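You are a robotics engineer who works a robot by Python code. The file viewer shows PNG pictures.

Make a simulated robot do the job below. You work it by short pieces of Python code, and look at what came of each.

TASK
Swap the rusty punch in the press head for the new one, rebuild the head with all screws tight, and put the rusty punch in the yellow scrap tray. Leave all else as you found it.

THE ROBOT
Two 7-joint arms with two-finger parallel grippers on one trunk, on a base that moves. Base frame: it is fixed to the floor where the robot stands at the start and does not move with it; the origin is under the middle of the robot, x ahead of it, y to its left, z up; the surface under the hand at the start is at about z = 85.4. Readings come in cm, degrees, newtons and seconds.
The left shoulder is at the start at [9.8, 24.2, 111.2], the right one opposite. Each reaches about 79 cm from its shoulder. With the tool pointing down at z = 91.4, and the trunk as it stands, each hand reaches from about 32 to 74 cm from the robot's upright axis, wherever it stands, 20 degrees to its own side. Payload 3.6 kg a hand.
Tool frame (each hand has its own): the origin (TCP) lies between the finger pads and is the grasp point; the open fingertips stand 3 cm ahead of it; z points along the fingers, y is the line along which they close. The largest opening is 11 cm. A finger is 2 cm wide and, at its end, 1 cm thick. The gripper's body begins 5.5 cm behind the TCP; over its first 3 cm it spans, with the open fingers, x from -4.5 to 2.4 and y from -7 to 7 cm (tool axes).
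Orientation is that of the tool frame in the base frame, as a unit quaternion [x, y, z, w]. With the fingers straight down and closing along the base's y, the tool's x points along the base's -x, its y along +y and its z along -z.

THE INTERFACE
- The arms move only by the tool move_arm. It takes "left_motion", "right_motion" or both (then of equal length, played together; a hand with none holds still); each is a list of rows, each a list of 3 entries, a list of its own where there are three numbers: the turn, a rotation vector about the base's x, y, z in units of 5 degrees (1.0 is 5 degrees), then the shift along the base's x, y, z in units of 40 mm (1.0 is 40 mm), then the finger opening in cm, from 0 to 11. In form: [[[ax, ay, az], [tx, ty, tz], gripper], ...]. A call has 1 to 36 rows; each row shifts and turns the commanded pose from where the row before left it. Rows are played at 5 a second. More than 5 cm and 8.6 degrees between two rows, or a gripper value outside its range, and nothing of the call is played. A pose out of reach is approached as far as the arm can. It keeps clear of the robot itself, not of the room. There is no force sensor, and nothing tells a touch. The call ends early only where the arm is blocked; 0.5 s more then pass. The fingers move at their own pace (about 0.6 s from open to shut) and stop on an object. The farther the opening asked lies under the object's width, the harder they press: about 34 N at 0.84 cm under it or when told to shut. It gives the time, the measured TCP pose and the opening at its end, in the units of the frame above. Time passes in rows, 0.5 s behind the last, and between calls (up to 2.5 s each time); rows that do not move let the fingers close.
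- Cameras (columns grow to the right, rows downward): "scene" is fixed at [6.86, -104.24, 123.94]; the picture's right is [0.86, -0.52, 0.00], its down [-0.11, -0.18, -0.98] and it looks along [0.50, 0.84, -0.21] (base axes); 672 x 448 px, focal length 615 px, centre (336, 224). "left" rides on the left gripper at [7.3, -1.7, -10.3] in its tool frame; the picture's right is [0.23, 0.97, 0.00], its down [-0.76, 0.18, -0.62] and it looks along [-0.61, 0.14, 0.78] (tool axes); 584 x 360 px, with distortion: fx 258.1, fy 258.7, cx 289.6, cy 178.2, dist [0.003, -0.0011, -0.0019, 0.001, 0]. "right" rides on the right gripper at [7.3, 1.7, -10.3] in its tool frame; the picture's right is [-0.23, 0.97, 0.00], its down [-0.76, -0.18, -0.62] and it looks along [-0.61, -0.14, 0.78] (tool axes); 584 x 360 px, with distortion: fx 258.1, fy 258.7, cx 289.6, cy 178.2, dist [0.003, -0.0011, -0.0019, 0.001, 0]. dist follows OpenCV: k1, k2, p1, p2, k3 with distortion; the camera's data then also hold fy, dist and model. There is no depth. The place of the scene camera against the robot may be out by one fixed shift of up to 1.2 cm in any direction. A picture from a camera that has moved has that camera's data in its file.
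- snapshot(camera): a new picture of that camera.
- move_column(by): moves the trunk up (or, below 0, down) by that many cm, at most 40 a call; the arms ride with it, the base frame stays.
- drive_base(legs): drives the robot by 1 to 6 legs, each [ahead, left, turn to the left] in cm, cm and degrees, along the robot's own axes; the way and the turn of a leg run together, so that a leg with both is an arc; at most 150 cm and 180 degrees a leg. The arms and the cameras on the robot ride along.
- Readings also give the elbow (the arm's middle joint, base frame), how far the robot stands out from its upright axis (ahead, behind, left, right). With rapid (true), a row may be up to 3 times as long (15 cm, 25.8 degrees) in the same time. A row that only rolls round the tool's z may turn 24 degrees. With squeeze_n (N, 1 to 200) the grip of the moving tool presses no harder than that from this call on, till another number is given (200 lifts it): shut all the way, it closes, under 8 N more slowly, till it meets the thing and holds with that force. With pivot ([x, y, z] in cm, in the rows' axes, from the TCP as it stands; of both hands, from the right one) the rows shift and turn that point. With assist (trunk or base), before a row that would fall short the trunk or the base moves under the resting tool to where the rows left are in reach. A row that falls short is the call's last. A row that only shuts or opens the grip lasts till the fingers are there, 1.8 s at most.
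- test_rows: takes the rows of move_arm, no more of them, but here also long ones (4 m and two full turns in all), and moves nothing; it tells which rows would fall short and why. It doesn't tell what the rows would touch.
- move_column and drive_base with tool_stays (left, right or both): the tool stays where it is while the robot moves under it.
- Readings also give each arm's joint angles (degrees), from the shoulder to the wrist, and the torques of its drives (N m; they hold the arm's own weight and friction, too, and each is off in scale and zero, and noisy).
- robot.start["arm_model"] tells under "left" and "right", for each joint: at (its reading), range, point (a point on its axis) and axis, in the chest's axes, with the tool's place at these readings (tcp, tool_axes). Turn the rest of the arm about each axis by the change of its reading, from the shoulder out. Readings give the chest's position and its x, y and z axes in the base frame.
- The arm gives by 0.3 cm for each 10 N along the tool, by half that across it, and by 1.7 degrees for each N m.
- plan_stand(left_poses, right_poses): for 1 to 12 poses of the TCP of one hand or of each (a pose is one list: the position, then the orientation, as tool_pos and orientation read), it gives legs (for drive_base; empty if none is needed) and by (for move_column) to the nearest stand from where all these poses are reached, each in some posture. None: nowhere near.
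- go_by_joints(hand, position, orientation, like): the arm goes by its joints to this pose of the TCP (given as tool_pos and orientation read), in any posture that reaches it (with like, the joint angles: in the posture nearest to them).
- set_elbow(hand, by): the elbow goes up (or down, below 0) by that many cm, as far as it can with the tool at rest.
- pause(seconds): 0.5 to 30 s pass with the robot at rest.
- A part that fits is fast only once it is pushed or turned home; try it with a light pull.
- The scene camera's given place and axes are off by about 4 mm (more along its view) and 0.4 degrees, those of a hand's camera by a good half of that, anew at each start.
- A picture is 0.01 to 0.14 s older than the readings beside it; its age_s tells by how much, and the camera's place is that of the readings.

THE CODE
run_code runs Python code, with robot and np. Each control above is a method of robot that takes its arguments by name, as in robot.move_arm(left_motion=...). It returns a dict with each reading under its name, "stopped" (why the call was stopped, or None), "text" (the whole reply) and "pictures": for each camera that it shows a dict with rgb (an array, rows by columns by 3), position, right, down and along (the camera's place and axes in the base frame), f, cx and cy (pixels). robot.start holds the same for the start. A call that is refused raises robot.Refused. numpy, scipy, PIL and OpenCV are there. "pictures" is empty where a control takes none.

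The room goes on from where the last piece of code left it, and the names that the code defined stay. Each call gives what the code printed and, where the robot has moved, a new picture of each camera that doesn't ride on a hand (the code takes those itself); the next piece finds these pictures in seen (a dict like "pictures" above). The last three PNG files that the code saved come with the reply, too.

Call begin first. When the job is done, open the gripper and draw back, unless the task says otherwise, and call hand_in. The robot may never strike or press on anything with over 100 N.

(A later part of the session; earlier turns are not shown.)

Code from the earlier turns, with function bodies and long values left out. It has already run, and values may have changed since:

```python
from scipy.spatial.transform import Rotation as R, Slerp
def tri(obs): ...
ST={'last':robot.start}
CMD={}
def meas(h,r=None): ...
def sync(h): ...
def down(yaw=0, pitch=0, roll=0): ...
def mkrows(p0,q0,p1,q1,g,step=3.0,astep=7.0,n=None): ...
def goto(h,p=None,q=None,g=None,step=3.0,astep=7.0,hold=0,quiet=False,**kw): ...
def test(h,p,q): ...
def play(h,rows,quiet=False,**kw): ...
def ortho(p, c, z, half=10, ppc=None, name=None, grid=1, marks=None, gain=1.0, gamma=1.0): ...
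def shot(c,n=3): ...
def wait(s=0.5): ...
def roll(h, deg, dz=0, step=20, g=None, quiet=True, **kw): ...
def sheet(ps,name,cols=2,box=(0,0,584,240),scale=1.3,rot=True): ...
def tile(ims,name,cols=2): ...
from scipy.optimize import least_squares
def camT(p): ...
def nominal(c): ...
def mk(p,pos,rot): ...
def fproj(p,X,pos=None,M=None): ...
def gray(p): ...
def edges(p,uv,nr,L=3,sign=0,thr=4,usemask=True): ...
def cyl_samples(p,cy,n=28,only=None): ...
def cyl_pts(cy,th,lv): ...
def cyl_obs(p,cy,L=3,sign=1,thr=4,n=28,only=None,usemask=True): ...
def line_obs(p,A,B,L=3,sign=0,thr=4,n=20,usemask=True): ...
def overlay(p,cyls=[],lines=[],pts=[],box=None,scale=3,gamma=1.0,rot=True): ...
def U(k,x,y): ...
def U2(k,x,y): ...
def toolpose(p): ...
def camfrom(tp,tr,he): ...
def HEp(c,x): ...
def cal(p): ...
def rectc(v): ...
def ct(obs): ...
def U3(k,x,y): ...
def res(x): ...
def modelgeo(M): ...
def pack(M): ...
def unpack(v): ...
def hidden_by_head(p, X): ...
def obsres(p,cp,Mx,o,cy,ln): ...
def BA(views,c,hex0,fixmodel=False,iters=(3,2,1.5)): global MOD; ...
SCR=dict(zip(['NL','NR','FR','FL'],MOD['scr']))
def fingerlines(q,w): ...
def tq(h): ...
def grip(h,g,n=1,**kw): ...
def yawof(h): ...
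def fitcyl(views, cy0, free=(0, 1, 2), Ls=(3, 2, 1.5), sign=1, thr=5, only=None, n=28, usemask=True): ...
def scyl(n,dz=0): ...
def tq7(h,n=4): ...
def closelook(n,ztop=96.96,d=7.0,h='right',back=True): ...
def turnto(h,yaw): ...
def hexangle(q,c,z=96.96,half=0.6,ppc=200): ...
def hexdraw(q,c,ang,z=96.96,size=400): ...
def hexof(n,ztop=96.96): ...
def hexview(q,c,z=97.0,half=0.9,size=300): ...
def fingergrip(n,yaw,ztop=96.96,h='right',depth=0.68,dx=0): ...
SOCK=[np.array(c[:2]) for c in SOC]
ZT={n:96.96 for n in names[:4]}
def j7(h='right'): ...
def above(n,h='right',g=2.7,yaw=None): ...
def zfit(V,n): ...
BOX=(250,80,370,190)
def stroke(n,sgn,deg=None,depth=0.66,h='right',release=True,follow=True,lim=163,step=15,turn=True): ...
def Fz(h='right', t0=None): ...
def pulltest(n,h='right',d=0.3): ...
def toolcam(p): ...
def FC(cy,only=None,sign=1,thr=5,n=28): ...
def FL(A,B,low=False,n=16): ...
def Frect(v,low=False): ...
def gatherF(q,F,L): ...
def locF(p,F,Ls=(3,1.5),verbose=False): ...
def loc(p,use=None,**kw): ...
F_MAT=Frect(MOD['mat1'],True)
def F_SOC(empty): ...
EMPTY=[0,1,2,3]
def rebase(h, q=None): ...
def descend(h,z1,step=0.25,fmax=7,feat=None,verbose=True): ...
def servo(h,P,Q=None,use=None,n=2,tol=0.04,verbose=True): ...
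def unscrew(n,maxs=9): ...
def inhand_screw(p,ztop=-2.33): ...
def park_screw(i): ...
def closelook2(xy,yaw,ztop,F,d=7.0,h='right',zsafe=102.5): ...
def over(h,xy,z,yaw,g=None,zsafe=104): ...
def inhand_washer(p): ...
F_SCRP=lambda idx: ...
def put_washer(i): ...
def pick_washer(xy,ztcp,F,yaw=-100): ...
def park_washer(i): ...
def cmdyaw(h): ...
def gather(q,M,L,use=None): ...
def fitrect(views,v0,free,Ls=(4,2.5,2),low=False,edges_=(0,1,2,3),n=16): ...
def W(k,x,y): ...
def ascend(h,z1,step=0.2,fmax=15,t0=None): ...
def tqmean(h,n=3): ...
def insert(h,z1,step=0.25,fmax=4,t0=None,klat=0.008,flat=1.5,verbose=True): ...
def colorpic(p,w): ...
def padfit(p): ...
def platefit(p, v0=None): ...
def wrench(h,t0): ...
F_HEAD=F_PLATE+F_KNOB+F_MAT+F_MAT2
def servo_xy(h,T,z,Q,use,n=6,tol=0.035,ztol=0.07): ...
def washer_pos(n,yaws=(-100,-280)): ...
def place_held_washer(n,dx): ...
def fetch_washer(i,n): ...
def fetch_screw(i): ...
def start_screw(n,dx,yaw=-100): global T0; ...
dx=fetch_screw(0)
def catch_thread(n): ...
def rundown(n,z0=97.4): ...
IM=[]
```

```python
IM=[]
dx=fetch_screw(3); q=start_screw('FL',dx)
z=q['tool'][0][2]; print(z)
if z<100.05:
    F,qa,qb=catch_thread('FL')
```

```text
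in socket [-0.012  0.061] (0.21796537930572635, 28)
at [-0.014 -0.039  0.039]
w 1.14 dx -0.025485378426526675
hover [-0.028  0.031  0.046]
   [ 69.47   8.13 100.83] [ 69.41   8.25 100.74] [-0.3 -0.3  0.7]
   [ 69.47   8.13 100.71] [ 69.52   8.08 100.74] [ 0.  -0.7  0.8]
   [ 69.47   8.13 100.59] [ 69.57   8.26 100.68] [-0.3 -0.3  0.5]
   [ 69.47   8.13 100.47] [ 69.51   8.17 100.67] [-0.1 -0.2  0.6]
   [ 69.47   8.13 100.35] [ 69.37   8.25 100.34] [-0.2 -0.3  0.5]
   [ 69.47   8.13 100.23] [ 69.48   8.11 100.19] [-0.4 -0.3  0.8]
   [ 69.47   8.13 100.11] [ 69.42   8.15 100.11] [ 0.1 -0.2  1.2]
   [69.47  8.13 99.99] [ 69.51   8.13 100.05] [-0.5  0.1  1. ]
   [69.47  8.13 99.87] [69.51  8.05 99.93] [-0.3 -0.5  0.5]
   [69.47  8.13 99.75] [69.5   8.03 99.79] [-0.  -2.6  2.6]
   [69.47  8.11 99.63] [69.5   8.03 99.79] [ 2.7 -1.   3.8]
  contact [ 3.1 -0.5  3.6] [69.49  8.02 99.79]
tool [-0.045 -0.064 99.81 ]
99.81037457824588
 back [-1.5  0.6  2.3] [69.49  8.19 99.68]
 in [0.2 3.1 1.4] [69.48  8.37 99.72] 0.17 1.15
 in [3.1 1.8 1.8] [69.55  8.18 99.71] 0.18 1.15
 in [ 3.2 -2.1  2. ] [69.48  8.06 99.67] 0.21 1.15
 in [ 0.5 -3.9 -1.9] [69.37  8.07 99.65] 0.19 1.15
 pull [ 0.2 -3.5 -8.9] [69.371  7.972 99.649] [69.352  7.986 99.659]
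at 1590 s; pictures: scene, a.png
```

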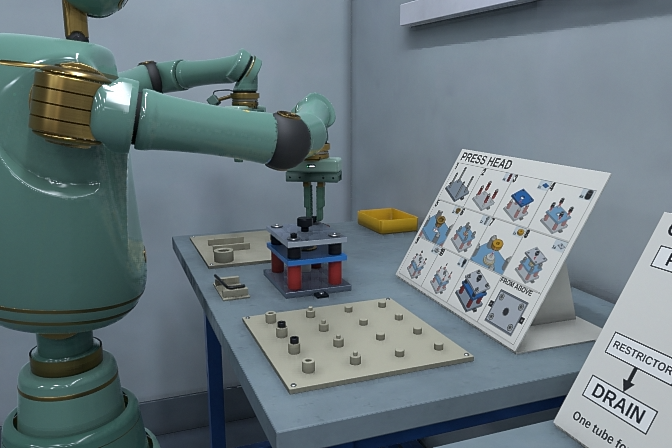

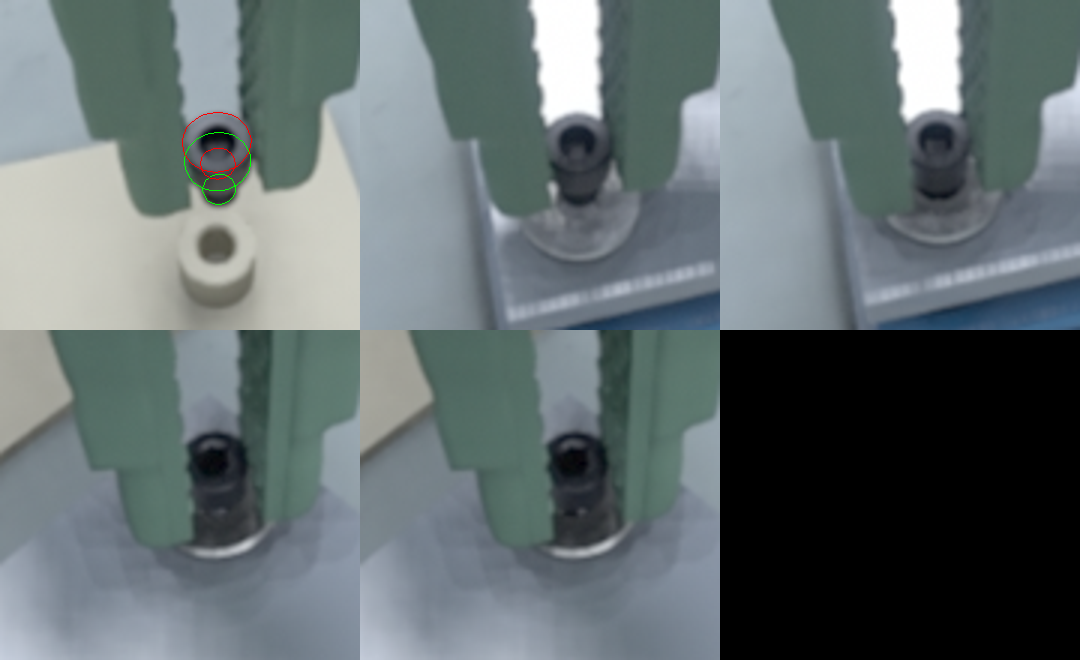

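```python
IM=[]
rundown('FL',97.36)
dx=fetch_screw(1); q=start_screw('FR',dx)
z=q['tool'][0][2]; print(z)
if z<100.05:
    F,qa,qb=catch_thread('FR')
```

```text
FL z 97.516 (exp 97.360, m 0.43 k 53) grip err [ 0.03  0.02 -0.02] w 1.17 1.17 tq 0.2
FL z 97.398 (exp 97.404, m 0.39 k 53) grip err [ 0.01 -0.03 -0.04] w 1.21 1.2 tq 0.17
FL z 97.238 (exp 97.286, m 0.52 k 67) grip err [0.   0.   0.01] w 1.21 1.17 tq 0.19
FL z 97.106 (exp 97.127, m 0.53 k 73) grip err [-0.02  0.03 -0.05] w 1.19 1.12 tq 0.17
FL z 97.017 (exp 96.994, m 0.48 k 74)
in socket [-0.001 -0.033] (0.26865230406768026, 28)
at [-0.042 -0.035  0.019]
w 1.2 dx 0.006853746227003264
hover [0.053 0.041 0.016]
   [ 67.49  -3.65 100.8 ] [ 67.62  -3.64 100.73] [-0.4 -0.1  0.4]
   [ 67.49  -3.65 100.68] [ 67.49  -3.59 100.62] [-0.3 -0.3  0.7]
   [ 67.49  -3.65 100.56] [ 67.49  -3.54 100.6 ] [-0.  -0.1  0.9]
   [ 67.49  -3.65 100.44] [ 67.5   -3.63 100.47] [-0.3 -0.3  0.7]
   [ 67.49  -3.65 100.32] [ 67.53  -3.66 100.29] [-0.3 -0.3  0.7]
   [ 67.49  -3.65 100.2 ] [ 67.43  -3.71 100.16] [-0.2 -0.5  0.3]
   [ 67.49  -3.65 100.08] [ 67.45  -3.72 100.12] [-1.2 -0.7  0.7]
   [67.48 -3.66 99.96] [67.46 -3.69 99.99] [-0.4 -1.2  1.4]
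   [67.47 -3.67 99.84] [67.46 -3.68 99.99] [ 0.3 -2.8  4.9]
  contact [ 0.5 -2.8  3.9] [67.46 -3.68 99.99]
tool [-0.03  -0.079 99.891]
99.8910767993829
 back [-1.9 -0.7  2.5] [67.42 -3.67 99.94]
 in [2.8 1.4 1.2] [67.39 -3.64 99.83] 0.22 1.2
 in [ 0.9 -0.4 -1.8] [67.41 -3.56 99.83] 0.16 1.2
 in [-0.5 -4.7  0.6] [67.48 -3.82 99.75] 0.2 1.2
 in [-1.1 -3.7 -4.1] [67.33 -3.75 99.77] 0.2 1.2
 pull [ -0.7  -3.4 -10.3] [67.329 -3.811 99.729] [67.346 -3.807 99.744]
at 1691 s; pictures: scene, a.png
```

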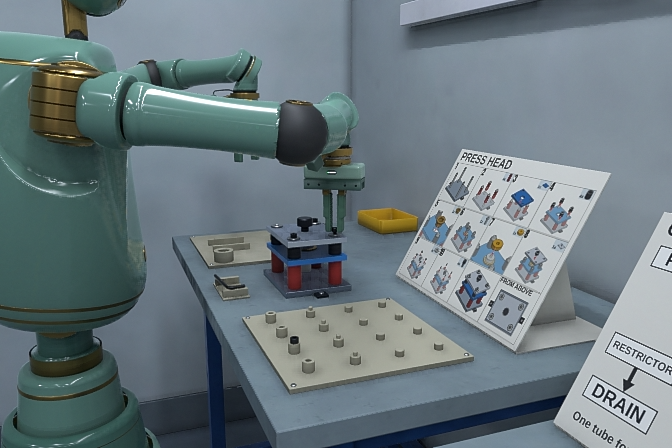

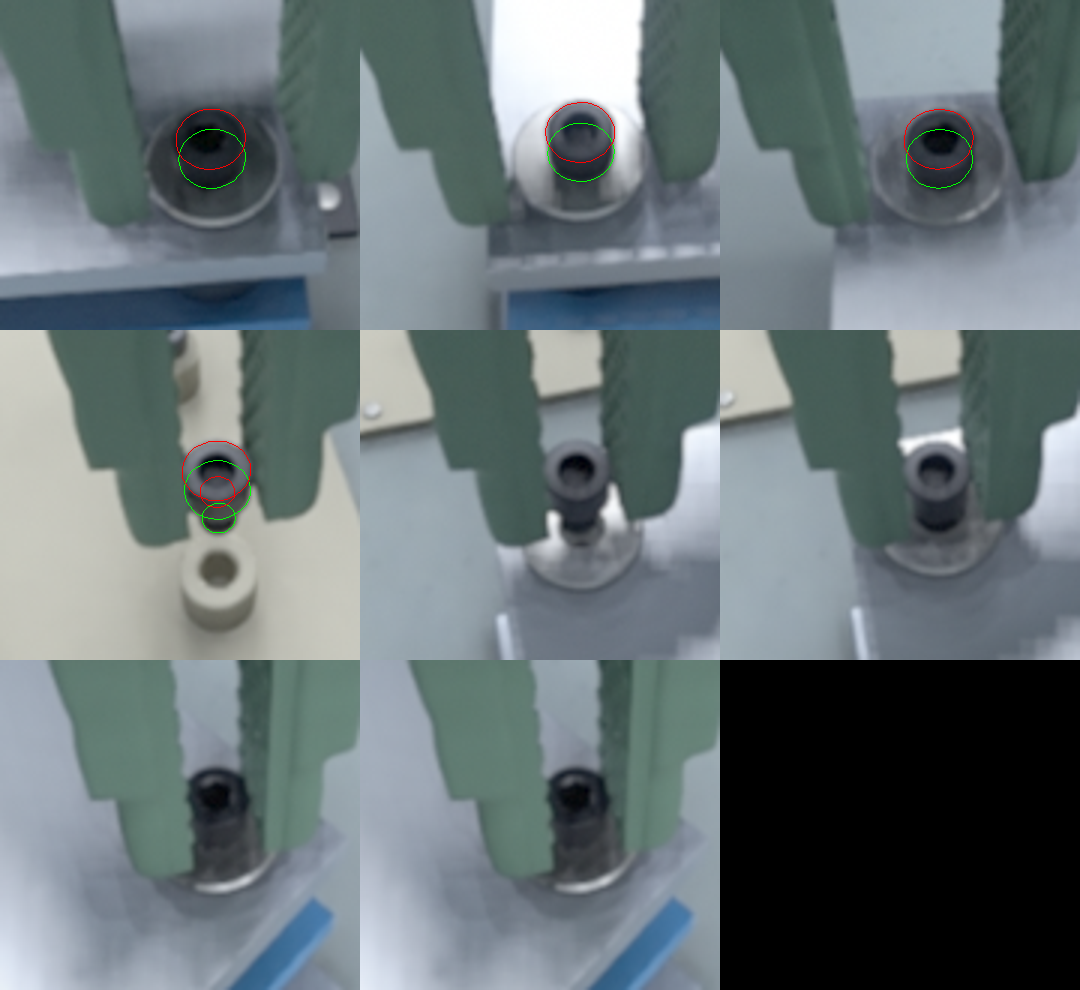

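```python
IM=[]
rundown('FR',97.45)
dx=fetch_screw(2); q=start_screw('NL',dx)
z=q['tool'][0][2]; print(z)
if z<100.05:
    F,qa,qb=catch_thread('NL')
```

```text
FR z 97.522 (exp 97.450, m 0.43 k 56) grip err [-0.04  0.    0.01] w 1.21 1.21 tq 0.18
FR z 97.400 (exp 97.410, m 0.38 k 51) grip err [ 0.04 -0.01 -0.02] w 1.17 1.16 tq 0.2
FR z 97.237 (exp 97.288, m 0.48 k 69) grip err [ 0.02 -0.04 -0.06] w 1.16 1.16 tq 0.18
FR z 97.135 (exp 97.125, m 0.45 k 66) grip err [ 0.   -0.02 -0.01] w 1.18 1.18 tq 0.2
FR z 97.049 (exp 97.023, m 0.48 k 67) grip err [ 0.02  0.02 -0.05] w 1.15 1.21 tq 0.29
FR z 96.973 (exp 96.960, m 0.44 k 67)
in socket [-0.019 -0.161] (0.2526644695483521, 28)
at [ 0.017 -0.04   0.119]
w 1.23 dx -0.01598001218568825
hover [-0.034  0.031  0.067]
   [ 61.19   9.59 100.85] [ 61.21   9.59 100.99] [-0.2 -0.3  0.7]
   [ 61.19   9.59 100.73] [ 61.16   9.58 100.9 ] [-0.4 -0.4  1.3]
   [ 61.19   9.59 100.61] [ 61.26   9.64 100.66] [-0.4 -0.4  0.5]
   [ 61.19   9.59 100.49] [ 61.27   9.81 100.54] [-0.3 -0.7  1.6]
   [ 61.19   9.59 100.37] [ 61.14   9.6  100.48] [0.  0.1 0.3]
   [ 61.19   9.59 100.25] [ 61.24   9.7  100.35] [-0.3 -0.3  0.4]
   [ 61.19   9.59 100.13] [ 61.18   9.72 100.34] [-0.1 -0.2  0.6]
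   [ 61.19   9.59 100.01] [ 61.17   9.87 100.09] [-0.3 -0.4  0.5]
   [61.19  9.59 99.89] [61.22  9.89 99.95] [ 0.2 -0.1  0.5]
   [61.19  9.59 99.77] [ 61.32   9.72 100.05] [0.5 0.  1.4]
   [61.19  9.59 99.65] [ 61.33   9.72 100.04] [-1.3 -1.2  7.5]
  contact [-0.8 -0.8  6.1] [ 61.33   9.72 100.04]
tool [-0.004  0.122 99.966]
99.9658524693351
 back [-1.9 -2.5  3.2] [61.12  9.6  99.83]
 in [-0.5 -4.8  1.6] [61.12  9.62 99.8 ] 0.2 1.16
 in [ 1.3 -1.9  1.5] [61.26  9.64 99.75] 0.17 1.16
 in [ 0.3 -5.  -0.7] [61.26  9.62 99.73] 0.19 1.16
 in [ 0.1 -6.  -0.8] [61.24  9.63 99.7 ] 0.2 1.16
 pull [  0.1  -5.6 -10.1] [61.211  9.523 99.603] [61.231  9.515 99.592]
at 1807 s; pictures: scene, a.png
```

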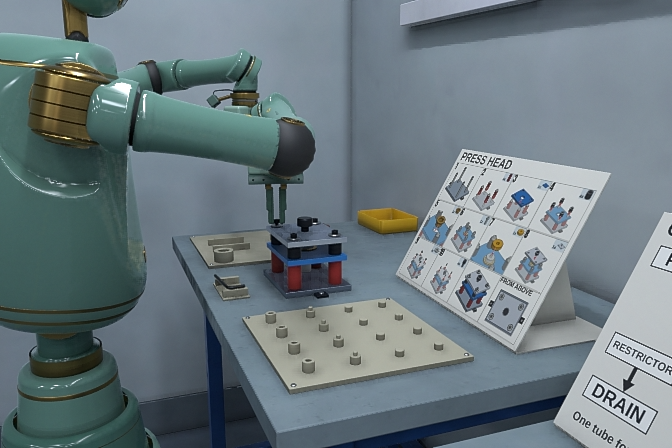

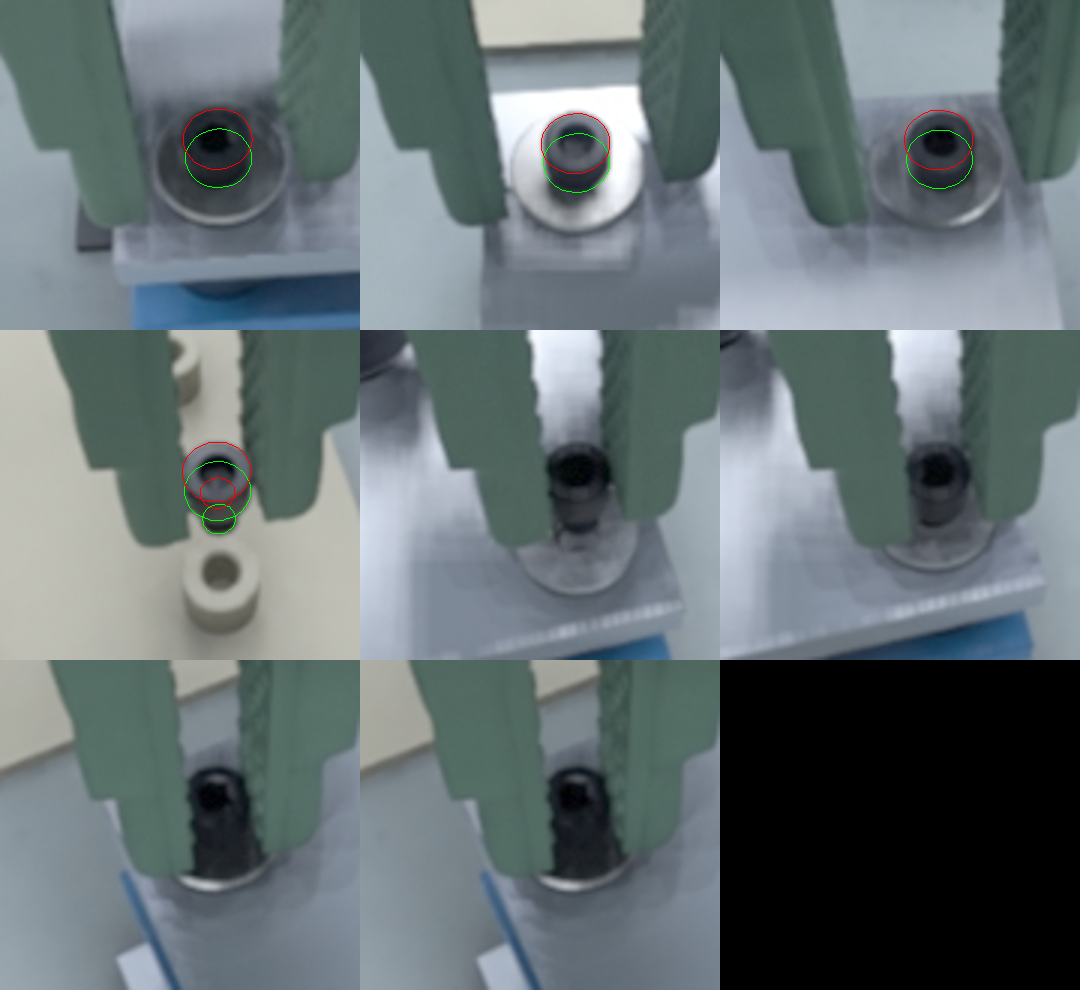

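```python
IM=[]
rundown('NL',97.42)
IM=[]; HX={n:[] for n in SCR}
for n in ['NR','FL','FR','NL']:
    ZT[n]=96.96
    above(n,yaw=-10); wait()
    stroke(n,-1,deg=300,depth=0.7,follow=False,step=15); ZT[n]=96.96
    a,im=hexof(n); HX[n].append(a); IM.append(im)
tile(IM,'a.png',4)
```

```text
NL z 97.517 (exp 97.420, m 0.37 k 40) grip err [-0.   -0.    0.02] w 1.05 1.04 tq 0.2
NL z 97.389 (exp 97.405, m 0.48 k 42) grip err [ 0.02 -0.02  0.01] w 1.21 1.2 tq 0.19
NL z 97.240 (exp 97.278, m 0.50 k 45) grip err [-0.01  0.04  0.01] w 1.2 1.2 tq 0.18
NL z 97.163 (exp 97.129, m 0.40 k 55) grip err [ 0.06  0.03 -0.04] w 1.15 1.15 tq 0.18
NL z 97.015 (exp 97.051, m 0.46 k 65) grip err [ 0.01 -0.03 -0.02] w 1.2 1.2 tq 0.36
NL z 96.997 (exp 96.960, m 0.41 k 61)
NR z 96.955 (exp 96.960, m 0.28 k 27) grip err [-0.06  0.04  0.01] w 1.18 1.1 tq 0.2
NR hex 57.5 0.37 [59.149 -2.343]
FL z 96.882 (exp 96.960, m 0.41 k 28) grip err [ 0.01 -0.01 -0.09] w 1.17 1.18 tq 0.37
FL hex 59.9 0.44 [69.511  8.072]
FR z 96.848 (exp 96.960, m 0.28 k 28) grip err [-0.05  0.04  0.  ] w 1.15 1.2 tq 0.27
FR hex 16.9 0.55 [67.409 -3.761]
NL z 96.807 (exp 96.960, m 0.34 k 26) grip err [-0.03  0.02 -0.08] w 1.17 1.14 tq 0.31
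NL hex 1.9 0.48 [61.199  9.539]
at 1959 s; pictures: scene, a.png
```

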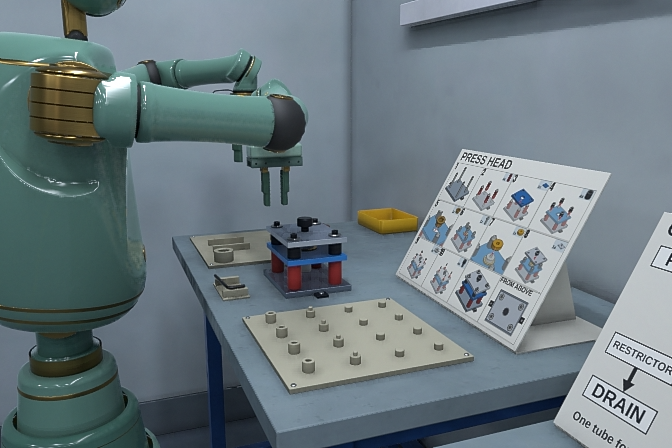

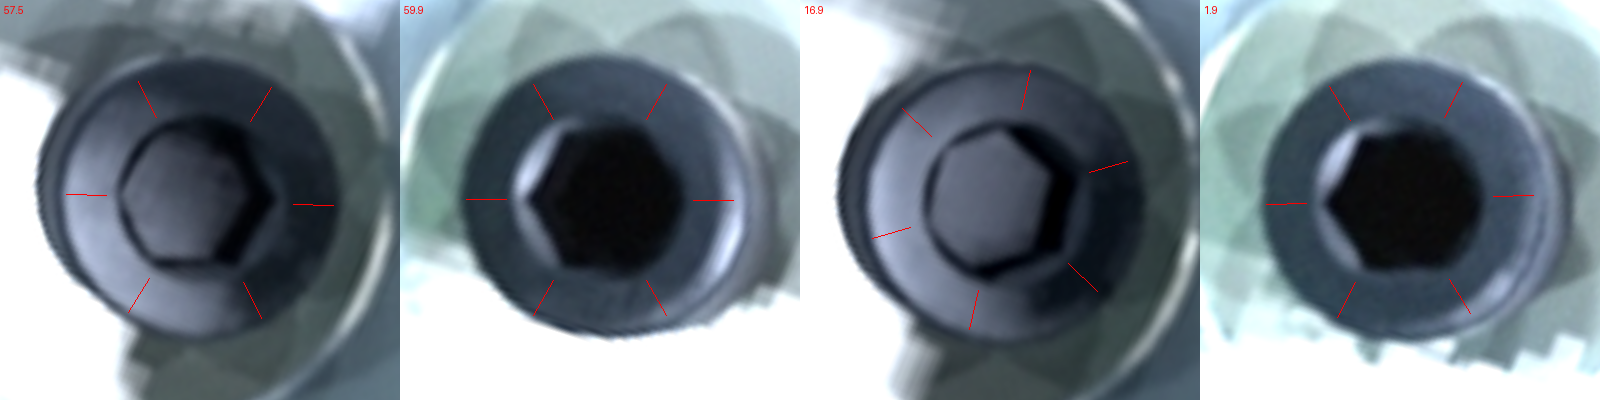

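```python
for n in SCR: SCR[n]=SCR[n]+[-0.01,-0.055]
IM=[]
for n in ['NR','FL','FR','NL']:
    for k_ in range(3):
        fingergrip(n,-80 if n[1]=='R' else -240); roll('right',-40,step=20); t=tq('right')[6]; w=ST['last']['right_width']; grip('right',2.8,quiet=True)
        a,im=hexof(n); HX[n].append(a); print('    tq',t,'w',w,'moved',round((HX[n][-2]-a+10)%60-10,1))
    IM.append(im)
tile(IM,'a.png',4)
```

```text
grip at [-0.047 -0.004  0.006] w 1.17
NR hex 50.6 0.23 [59.174 -2.248]
    tq 0.35 w 1.2 moved 6.9
  grip at [ 0.034 -0.035 -0.043] w 1.17
NR hex 51.0 0.19 [59.104 -2.333]
    tq 0.36 w 1.22 moved -0.3
  grip at [ 0.054  0.033 -0.076] w 1.2
NR hex 50.6 0.32 [59.132 -2.3  ]
    tq 0.36 w 1.21 moved 0.4
  grip at [-0.004 -0.028 -0.054] w 1.22
FL hex 58.2 0.43 [69.453  8.095]
    tq 0.28 w 1.16 moved 1.7
  grip at [-0.012  0.018  0.018] w 1.23
FL hex 57.0 0.44 [69.505  8.085]
    tq 0.32 w 1.16 moved 1.2
  grip at [ 0.015 -0.029 -0.04 ] w 1.2
FL hex 57.6 0.44 [69.469  8.236]
    tq 0.26 w 1.17 moved -0.6
  grip at [ 0.037 -0.025 -0.018] w 1.15
FR hex 16.8 0.56 [67.465 -3.758]
    tq 0.25 w 1.2 moved 0.1
  grip at [ 0.039  0.024 -0.025] w 1.16
FR hex 15.4 0.51 [67.446 -3.736]
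    tq 0.2 w 1.18 moved 1.4
  grip at [ 0.027 -0.016 -0.03 ] w 1.17
FR hex 14.2 0.5 [67.447 -3.762]
    tq 0.21 w 1.17 moved 1.2
  grip at [-0.017 -0.04   0.028] w 1.23
NL hex 1.5 0.57 [61.308  9.547]
    tq 0.33 w 1.2 moved 0.4
  grip at [-0.013  0.016  0.014] w 1.18
NL hex 0.1 0.46 [61.364  9.534]
    tq 0.32 w 1.16 moved 1.4
  grip at [ 0.065 -0.031 -0.059] w 1.19
NL hex 0.1 0.5 [61.163  9.556]
    tq 0.29 w 1.17 moved -0.0
at 2120 s; pictures: scene, a.png
```

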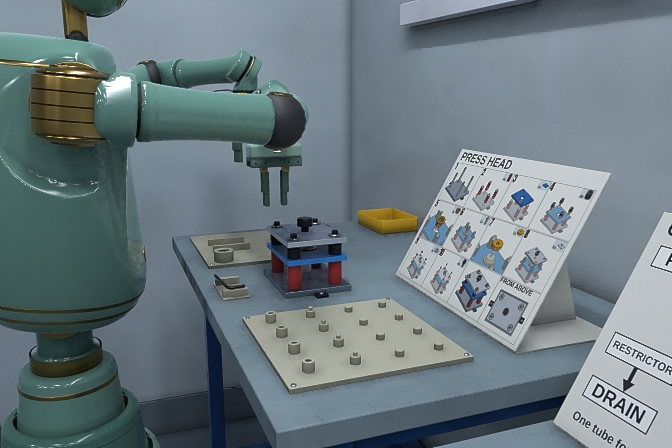

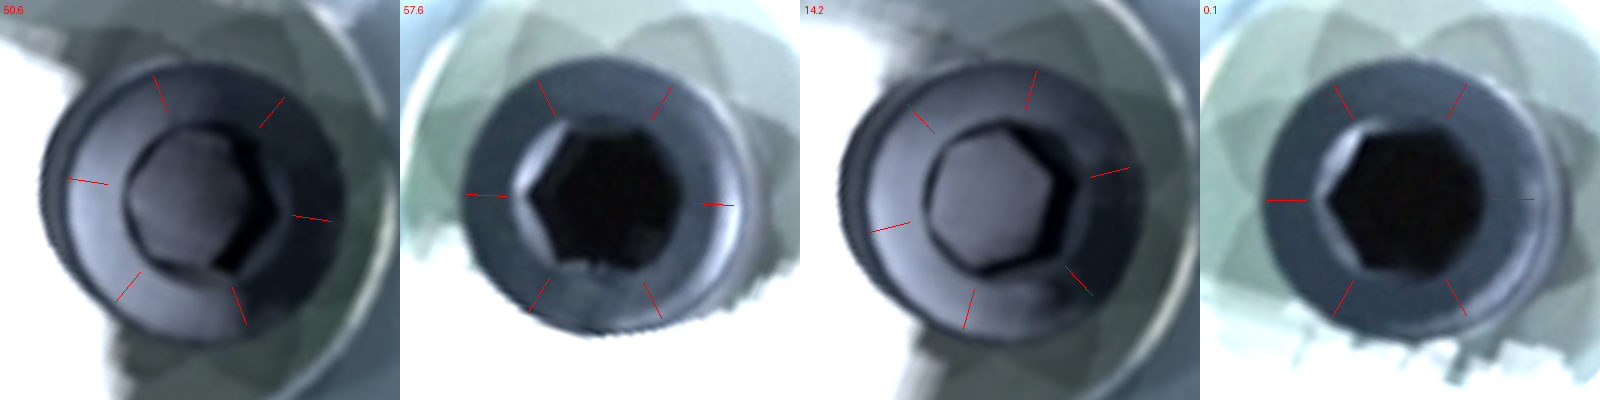

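```python
goto('right',[58,4,104],quiet=True); turnto('right',-100)
VK=[]
for P,Q in [([48,3,101],down(-100)),([47.5,4,95],down(-100)),([47.5,5,95],down(-100,25))]:
    test('right',P,Q); goto('right',P,Q,g=4,quiet=True); wait(); VK.append(loc(shot('right',4),F_HEAD)); print(ST['last']['right_joint angles'])
goto('right',[48,4,101],down(-100),quiet=True); turnto('right',-190)
goto('right',[46,6,101],down(-190),g=11,quiet=True); wait(); VK.append(loc(shot('right',4),F_HEAD))
sheet(VK,'a.png')
ortho(VK[1],(48,6),87.6,6,name='b.png',gamma=0.6)
```

```text
every row is in reach
[104.4, 22.1, -99.8, 130.5, -118.3, 95.6, -12.8]
every row is in reach
[97.6, 18.7, -106.4, 128.4, -127.1, 91.4, -8.0]
every row is in reach
[103.8, -1.7, -112.9, 113.3, -118.0, 107.7, -13.6]
at 2132 s; pictures: scene, a.png, b.png
```

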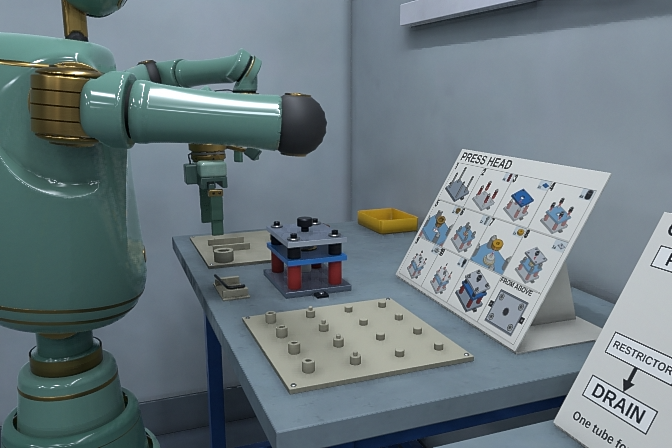

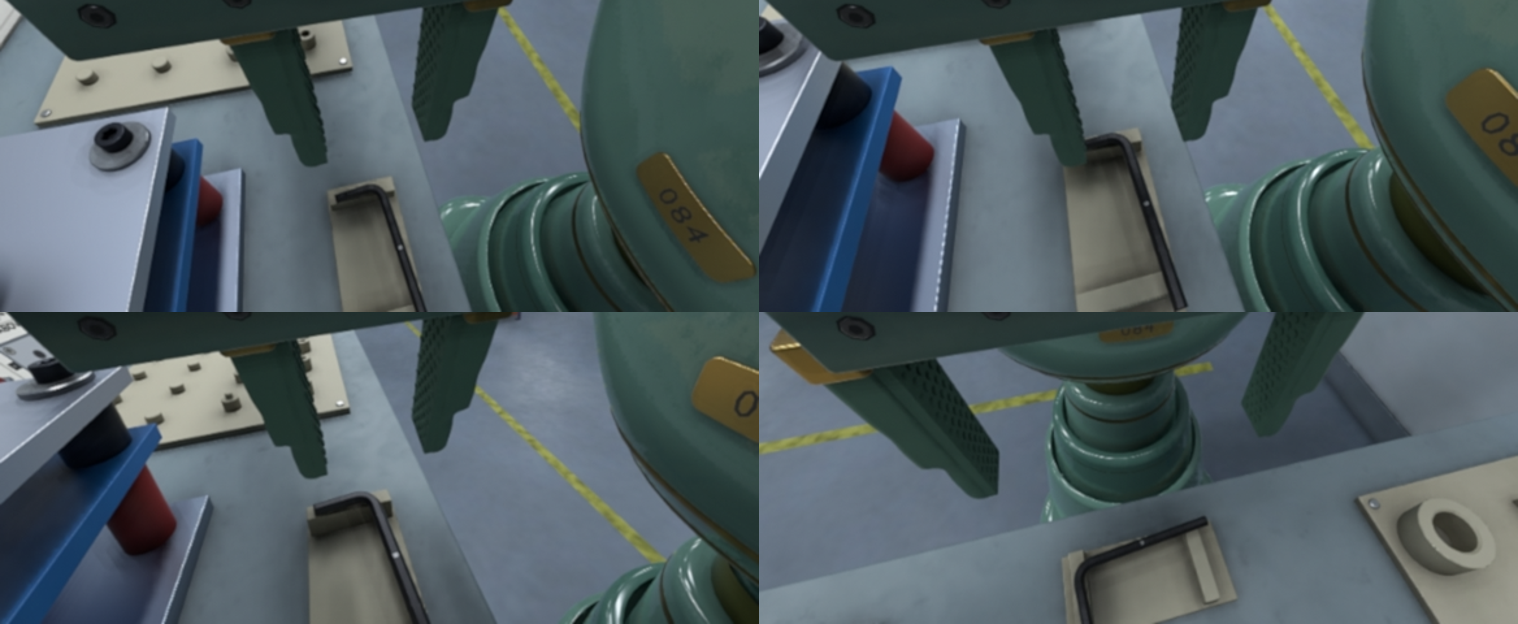

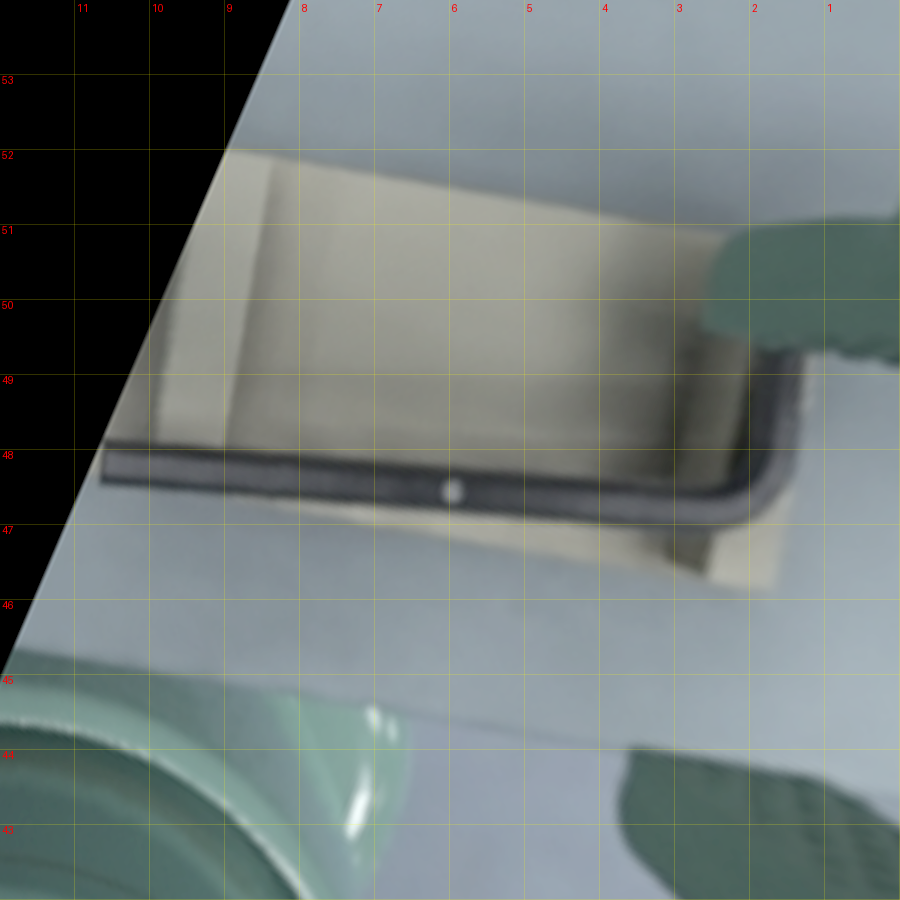

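```python
KD=dict(L1=9.05,L2=3.15,R=0.33)
HA=np.radians(np.arange(6)*60)
def keyverts(arm,s,kd):
    # key frame: x along the long arm from the corner, y along the short arm, z normal
    if arm==0: return np.stack([np.full(6,s),kd['R']*np.cos(HA),kd['R']*np.sin(HA)],1)
    return np.stack([kd['R']*np.cos(HA),np.full(6,s),kd['R']*np.sin(HA)],1)
def keyobs(q,pos,rot,kd,L,thr=3,skip=None):
    out=[]
    for arm,Ln in ((0,kd['L1']),(1,kd['L2'])):
        ax=np.eye(3)[arm]; ss=np.arange(1.35,Ln-0.2,0.25 if arm else 0.4); items=[];UV=[];NR=[]
        for s_ in list(ss)+[Ln]:
            c=pos+rot.apply(ax*s_)
            if (c-q['position'])@q['along']<2: continue
            uv=fproj(q,pos+rot.apply(keyverts(arm,s_,kd))); t=fproj(q,c+rot.apply(ax)*0.01)[0]-fproj(q,c)[0]
            if np.linalg.norm(t)<0.03: continue
            t/=np.linalg.norm(t); nr=np.array([t[1],-t[0]])
            if s_<Ln:
                for sg in (1,-1):
                    k=np.argmax(uv@nr*sg); items.append((arm,s_,k,k,0)); UV.append(uv[k]); NR.append(nr*sg)
            else:
                o=np.argsort(-(uv@t))[:2]; d=uv[o[0]]-uv[o[1]]; n2=np.array([d[1],-d[0]])/np.linalg.norm(d); n2*=np.sign(n2@t)
                for rep in range(4): items.append((arm,None,o[0],o[1],0.3+0.13*rep)); UV.append(uv[o[0]]*(1-items[-1][4])+uv[o[1]]*items[-1][4]); NR.append(n2)
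        if not UV: continue
        UV=np.array(UV);NR=np.array(NR); e,ok,b=edges(q,UV,NR,L,1,thr)
        out+=[(it,ee,nn) for it,ee,nn,o_ in zip(items,e,NR,ok) if o_]
    return out
def keypt(it,kd):
    arm,s_,k0,k1,f=it; V=keyverts(arm,(kd['L2'] if arm else kd['L1']) if s_ is None else s_,kd); return V[k0]*(1-f)+V[k1]*f
def keyfit(views,pos,rot,dims=False,Ls=(4,2.5,1.5),sig=(1,10),thr=3):
    kd=dict(KD); x=np.zeros(9)
    mkk=lambda x:(pos+x[:3],rot*R.from_rotvec(x[3:6],degrees=True),dict(L1=KD['L1']+x[6],L2=KD['L2']+x[7],R=KD['R']+x[8]))
    pri=np.r_[np.ones(3)*sig[0],np.ones(3)*sig[1],[.5,.5,.1] if dims else [1e-3]*3]
    for L in Ls:
        O=[keyobs(q,*mkk(x),L,thr) for q in views]
        def f(x):
            P,Q,kd=mkk(x); o=[]
            for q,ob in zip(views,O):
                if ob: o.append(((fproj(q,P+Q.apply([keypt(a[0],kd) for a in ob]))-np.array([a[1] for a in ob]))*np.array([a[2] for a in ob])).sum(1)/.4)
            r=np.concatenate(o); return np.r_[np.sign(r)*np.sqrt(np.log1p(r*r)),x/pri]
        s_=least_squares(f,x); x=s_.x
    print('keyfit n',[len(o) for o in O],'med',np.median(abs(s_.fun[:-9])).round(2),'sd',np.sqrt(np.diag(np.linalg.inv(s_.jac.T@s_.jac)))[:6].round(2))
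    return mkk(x)
def keylines(pos,rot,kd=None,full=False):
    kd=kd or KD; L=[]
    for arm,Ln in ((0,kd['L1']),(1,kd['L2'])):
        A=pos+rot.apply(keyverts(arm,1.2,kd)); B=pos+rot.apply(keyverts(arm,Ln,kd))
        L+=[(B[i],B[(i+1)%6]) for i in range(6)]+[(A[i],B[i]) for i in (range(6) if full else (0,3))]
    return L
def frame(u,v):
    u=np.array(u,float);u/=np.linalg.norm(u);v=np.array(v,float);v-=u*(u@v);v/=np.linalg.norm(v); return R.from_matrix(np.stack([u,v,np.cross(u,v)],1))
KP,KR,kd=keyfit(VK,np.array([47.15,1.65,87.6]),frame([0.075,1,0],[1,-0.075,0]),dims=True,Ls=(5,4,2.5,1.5))
print(KP,KR.as_matrix(),kd); KD=kd; KEY0=(KP.copy(),KR)
tile([overlay(q,[],keylines(KP,KR),box=(200,0,400,160),scale=3.8,gamma=.7) for q in VK],'a.png')
```

```text
keyfit n [51, 43, 43, 55] med 0.49 sd [0.01 0.01 0.05 1.3  0.7  0.19]
[46.953  1.536 86.721] [[ 0.093  0.99   0.103]
 [ 0.994 -0.099  0.051]
 [ 0.06   0.097 -0.993]] {'L1': np.float64(9.122833860498318), 'L2': np.float64(3.3022437141886343), 'R': np.float64(0.32339404603330485)}
at 2132 s; pictures: a.png
```

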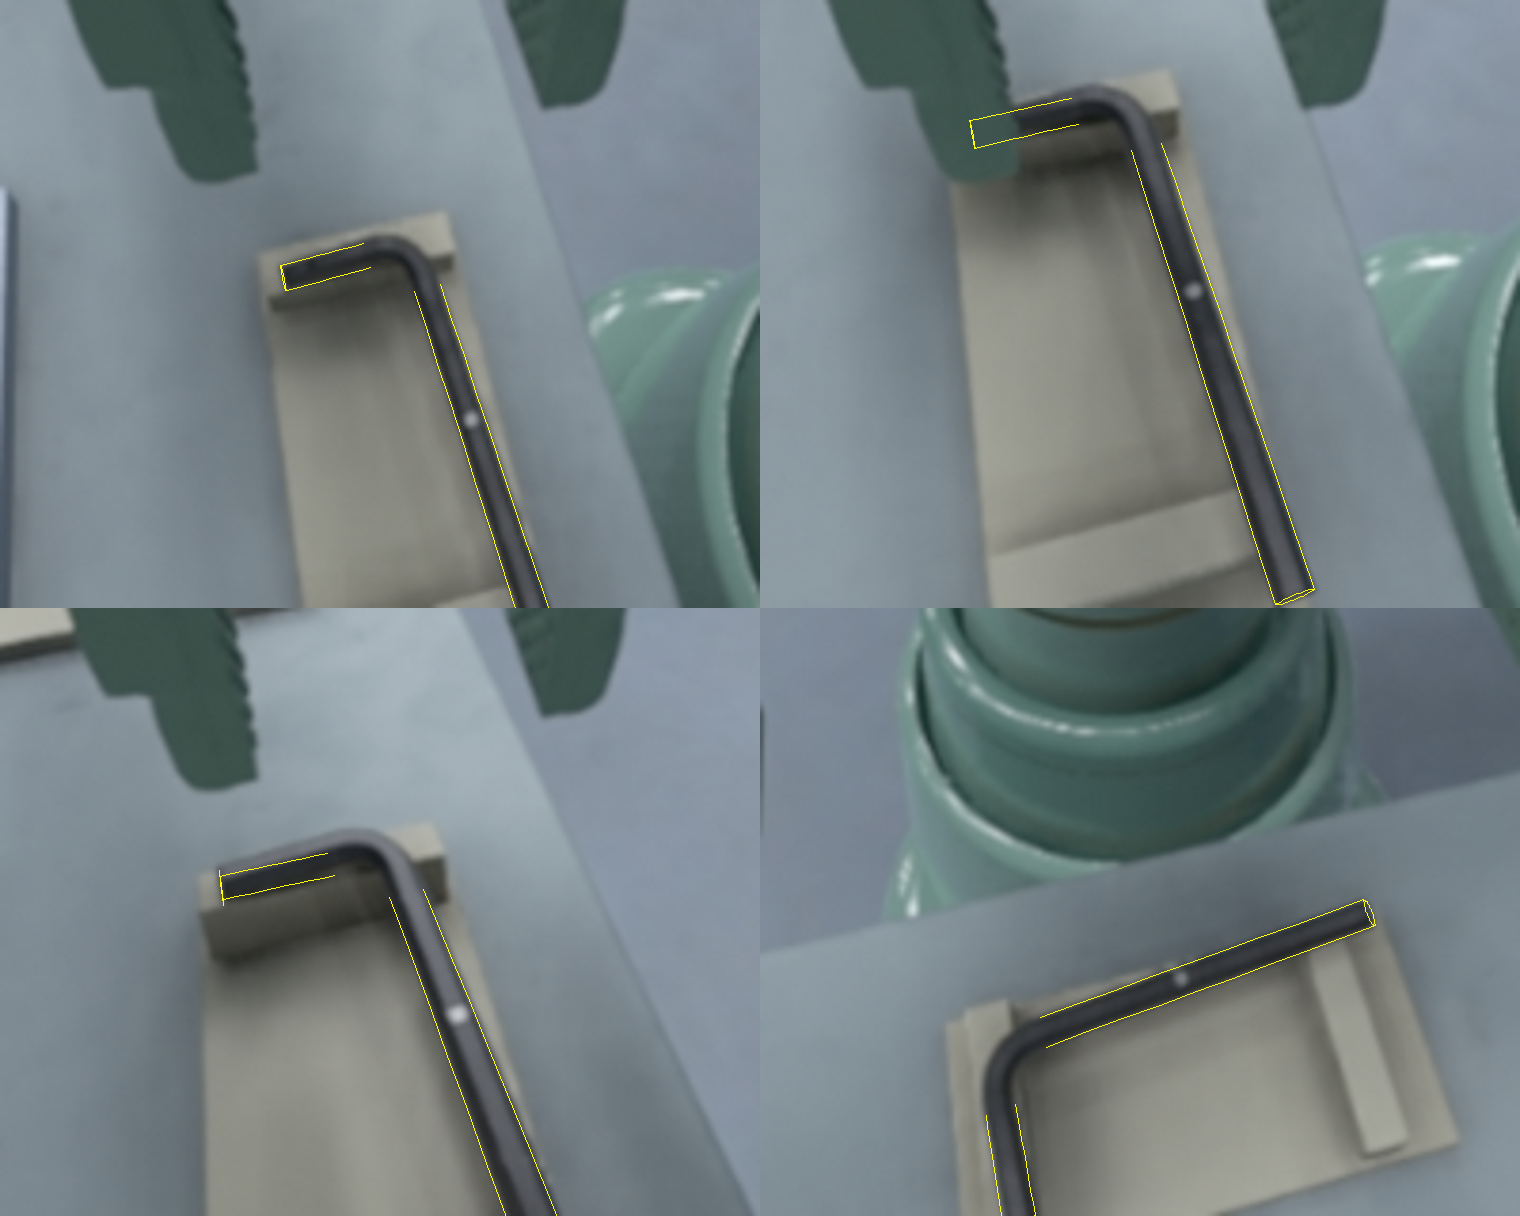

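```python
def UK(k,x,y): return (VK[k],400-(x-760*(k%2))/3.8-.5,160-(y-608*(k//2))/3.8-.5)
DOT,e=tri([UK(0,471,419),UK(1,1193,290),UK(2,457,1014),UK(3,1181,979)]); print(DOT,e)
print('rail corner',tri([UK(0,447,213),UK(1,1171,71),UK(2,433,824),UK(3,966,1010)]))
print('rail2 corner',tri([UK(1,990,557),UK(3,1369,1155)]))
def keyfit(views,pos,rot,dims=False,Ls=(4,2.5,1.5),sig=(1,1,1,10,10,10),thr=3):
    kd=dict(KD); x=np.zeros(9)
    mkk=lambda x:(pos+x[:3],rot*R.from_rotvec(x[3:6],degrees=True),dict(L1=KD['L1']+x[6],L2=KD['L2']+x[7],R=KD['R']+x[8]))
    pri=np.r_[sig,[.5,.5,.1] if dims else [1e-3]*3]
    for L in Ls:
        O=[keyobs(q,*mkk(x),L,thr) for q in views]
        def f(x):
            P,Q,kd=mkk(x); o=[]
            for q,ob in zip(views,O):
                if ob: o.append(((fproj(q,P+Q.apply([keypt(a[0],kd) for a in ob]))-np.array([a[1] for a in ob]))*np.array([a[2] for a in ob])).sum(1)/.4)
            r=np.concatenate(o); return np.r_[np.sign(r)*np.sqrt(np.log1p(r*r)),x/pri]
        s_=least_squares(f,x); x=s_.x
    print('keyfit n',[len(o) for o in O],'med',np.median(abs(s_.fun[:-9])).round(2),'sd',np.sqrt(np.diag(np.linalg.inv(s_.jac.T@s_.jac)))[:6].round(2))
    return mkk(x)
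KP,KR,kd=keyfit(VK,np.array([47.1,1.6,DOT[2]-0.29]),frame([0.075,1,0],[1,-0.075,0]),dims=True,Ls=(4,2.5,1.5),sig=(1,1,.01,.01,.01,5))
print(KP,KR.as_matrix(),kd,KR.inv().apply(DOT-KP)); KD=kd; KEY0=(KP.copy(),KR)
tile([overlay(q,[],keylines(KP,KR),box=(200,0,400,160),scale=3.8,gamma=.7) for q in VK],'a.png')
```

```text
[47.416  5.919 87.483] [0.02, 0.02, 0.03, 0.03]
rail corner (array([45.888,  1.229, 86.687]), [0.08, 0.04, 0.01, 0.04])
rail2 corner (array([51.969,  8.242, 86.739]), [0.03, 0.03])
keyfit n [50, 41, 40, 54] med 0.53 sd [0.01 0.01 0.01 0.01 0.01 0.09]
[47.024  1.534 87.195] [[ 0.085  0.996  0.   ]
 [ 0.996 -0.085 -0.   ]
 [-0.     0.    -1.   ]] {'L1': np.float64(9.109036726895942), 'L2': np.float64(3.2274896947737624), 'R': np.float64(0.3153131111712395)} [ 4.402  0.019 -0.288]
at 2132 s; pictures: a.png
```

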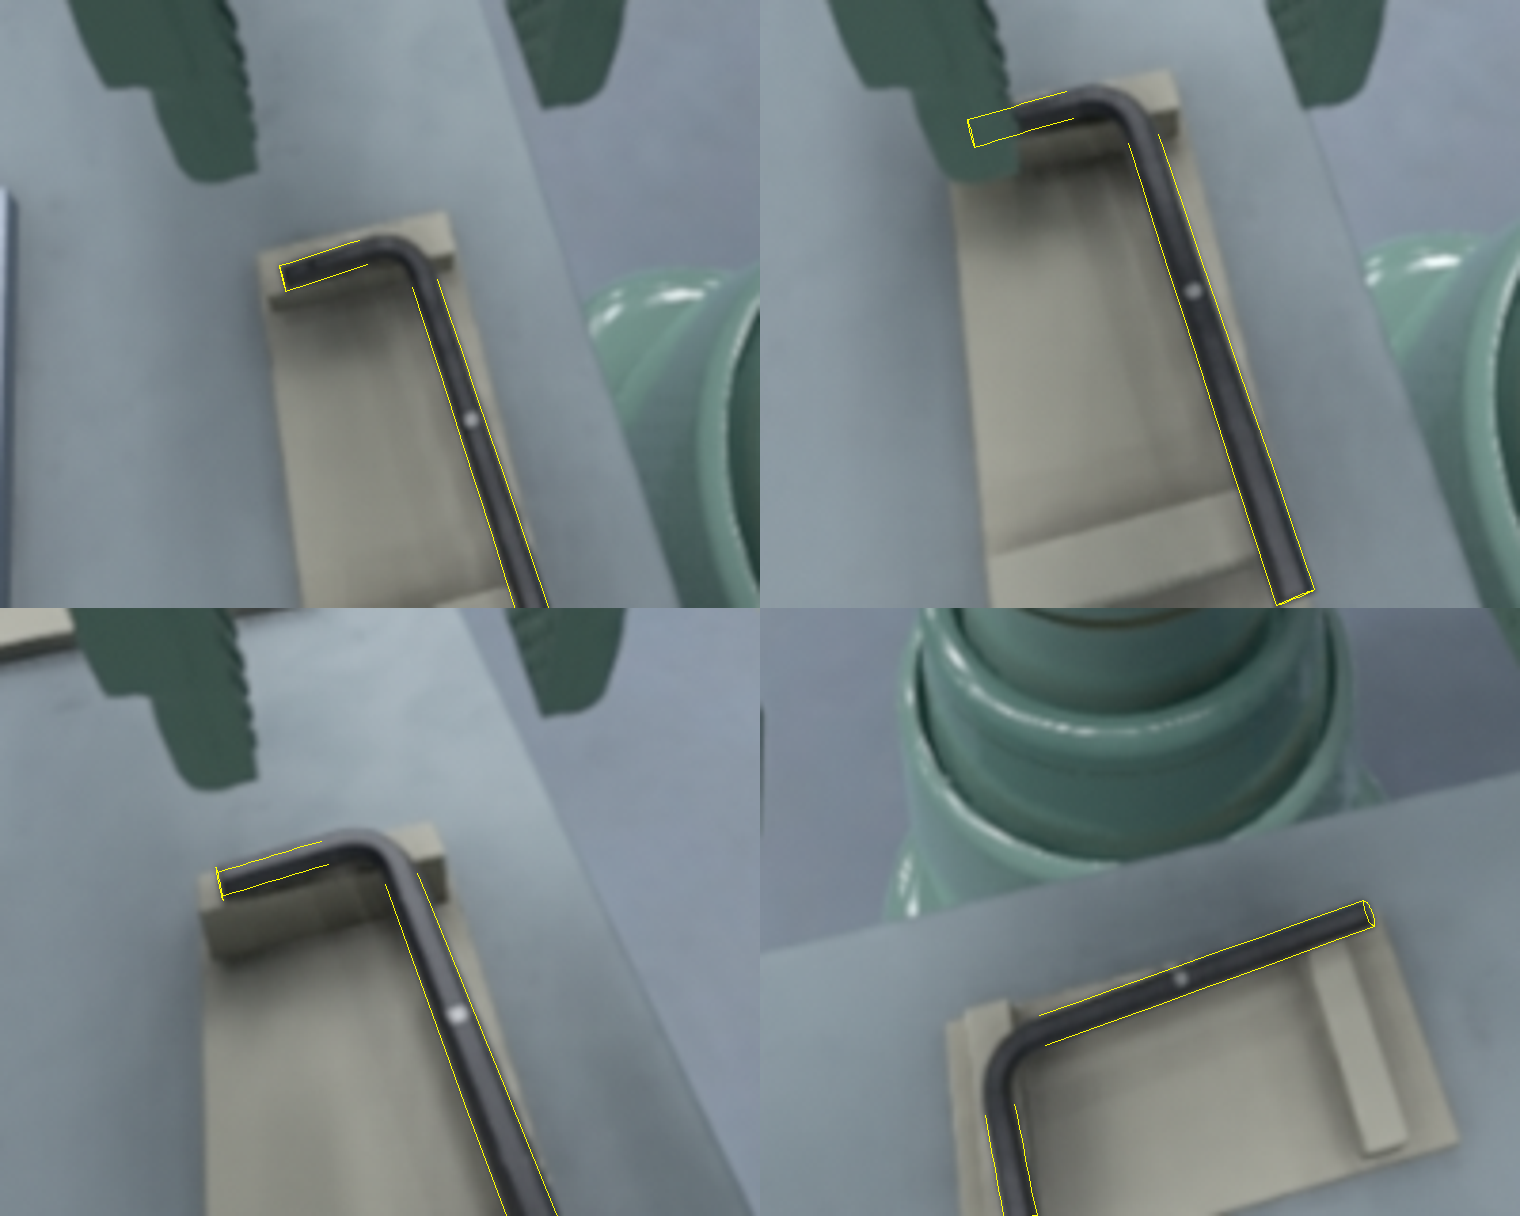

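```python
KP,KR,kd=keyfit(VK,np.array([47.05,1.55,87.02]),KR,dims=True,Ls=(3,2,1.5),sig=(1,1,.01,.01,.01,5))
print(KP,KR.as_matrix(),kd,KR.inv().apply(DOT-KP)); KD=kd; KEY0=(KP.copy(),KR)
goto('right',[48,0,106],quiet=True); turnto('right',-170); goto('right',[56,-24,110],down(-170),g=3)
wait(); sync('left')
u0,v0=KR.apply([1,0,0]),KR.apply([0,1,0]); kyaw=np.degrees(np.arctan2(v0[1],v0[0]))-90; print(kyaw)
PA=KP+u0*2.25+[0,0,2.35]
goto('left',[55,14,108],down(kyaw),g=2.4); print(ST['last']['left_joint angles'])
def toolR(x,z):
    x=np.array(x,float);z=np.array(z,float); z/=np.linalg.norm(z); x-=z*(x@z); x/=np.linalg.norm(x); return R.from_matrix(np.stack([x,np.cross(z,x),z],1))
def testpath(h,poses):
    p0,q0,g=CMD[h]; rows=[]
    for P,Q,n in poses: rows+=mkrows(p0,q0,P,Q,g,n=n); p0,q0=np.array(P,float),Q
    print(robot.test_rows(**{h+'_motion':rows})['text'])
testpath('left',[(PA+[0,0,14],down(kyaw),4),(PA,down(kyaw),5)])
for ang in (-100,-80,-60):
    d=np.array([np.cos(np.radians(ang)),np.sin(np.radians(ang)),0]); QH=toolR([d[1],-d[0],0],d)
    print(ang); testpath('left',[([62,14,110],down(ang+90),10),([62,12,110],QH,12)])
```

```text
keyfit n [51, 44, 37, 56] med 0.5 sd [0.01 0.01 0.01 0.01 0.01 0.08]
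[47.001  1.507 87.02 ] [[ 0.083  0.997  0.   ]
 [ 0.997 -0.083 -0.   ]
 [-0.     0.    -1.   ]] {'L1': np.float64(9.18631287045522), 'L2': np.float64(3.249831305922979), 'R': np.float64(0.3178954942895482)} [ 4.431  0.045 -0.463]
right t=2136.0 pos [ 55.9  -23.86 110.06] err [-0.1   0.14  0.06] rerr [-0.054 -0.695  0.212] w 3.06 stopped None
-94.78725071389869
left t=2138.8 pos [ 54.85  13.81 108.16] err [-0.15 -0.19  0.16] rerr [ 0.239 -0.091  0.005] w 2.48 stopped None
[113.2, 26.3, -95.4, 122.6, 134.7, -101.3, 42.9]
every row is in reach
-100
every row is in reach
-80
every row is in reach
-60
every row is in reach
at 2139 s; pictures: scene
```

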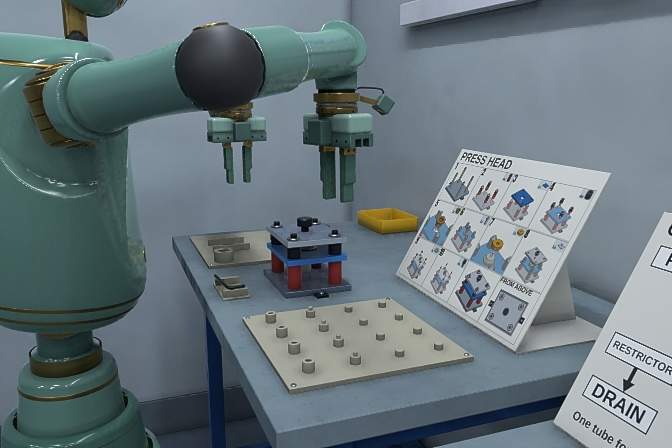

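```python
ang=-80; dH=np.array([np.cos(np.radians(ang)),np.sin(np.radians(ang)),0]); QH=toolR([dH[1],-dH[0],0],dH); uH=QH.apply([1,0,0])
PH_=np.array([62,12,109.])
goto('left',[62,14,110],down(ang+90),g=0.6); print(ST['last']['left_joint angles'])
goto('left',PH_,QH,astep=6); print(ST['last']['left_joint angles'],ST['last']['left_elbow'])
PB=PH_+2.35*dH+2.85*uH+[0,0,2.4]; print(PB)
testpath('right',[(PB+[0,-10,5],down(-170),8),(PB+[0,0,4],down(-170),5),(PB,down(-170),5)])
```

```text
left t=2142.2 pos [ 62.05  14.03 110.12] err [0.05 0.03 0.12] rerr [-0.02   0.228  0.441] w 0.71 stopped None
[131.1, 22.9, -116.7, 108.5, 142.0, -83.9, 119.3]
left t=2145.7 pos [ 62.    12.14 109.04] err [-0.    0.14  0.04] rerr [0.147 0.176 0.066] w 0.71 stopped None
[63.3, 59.2, -78.1, 128.0, 48.8, 3.7, 105.7] [50.5, 58.65, 111.95]
[ 59.601   9.191 111.4  ]
every row is in reach
at 2146 s; pictures: scene
```

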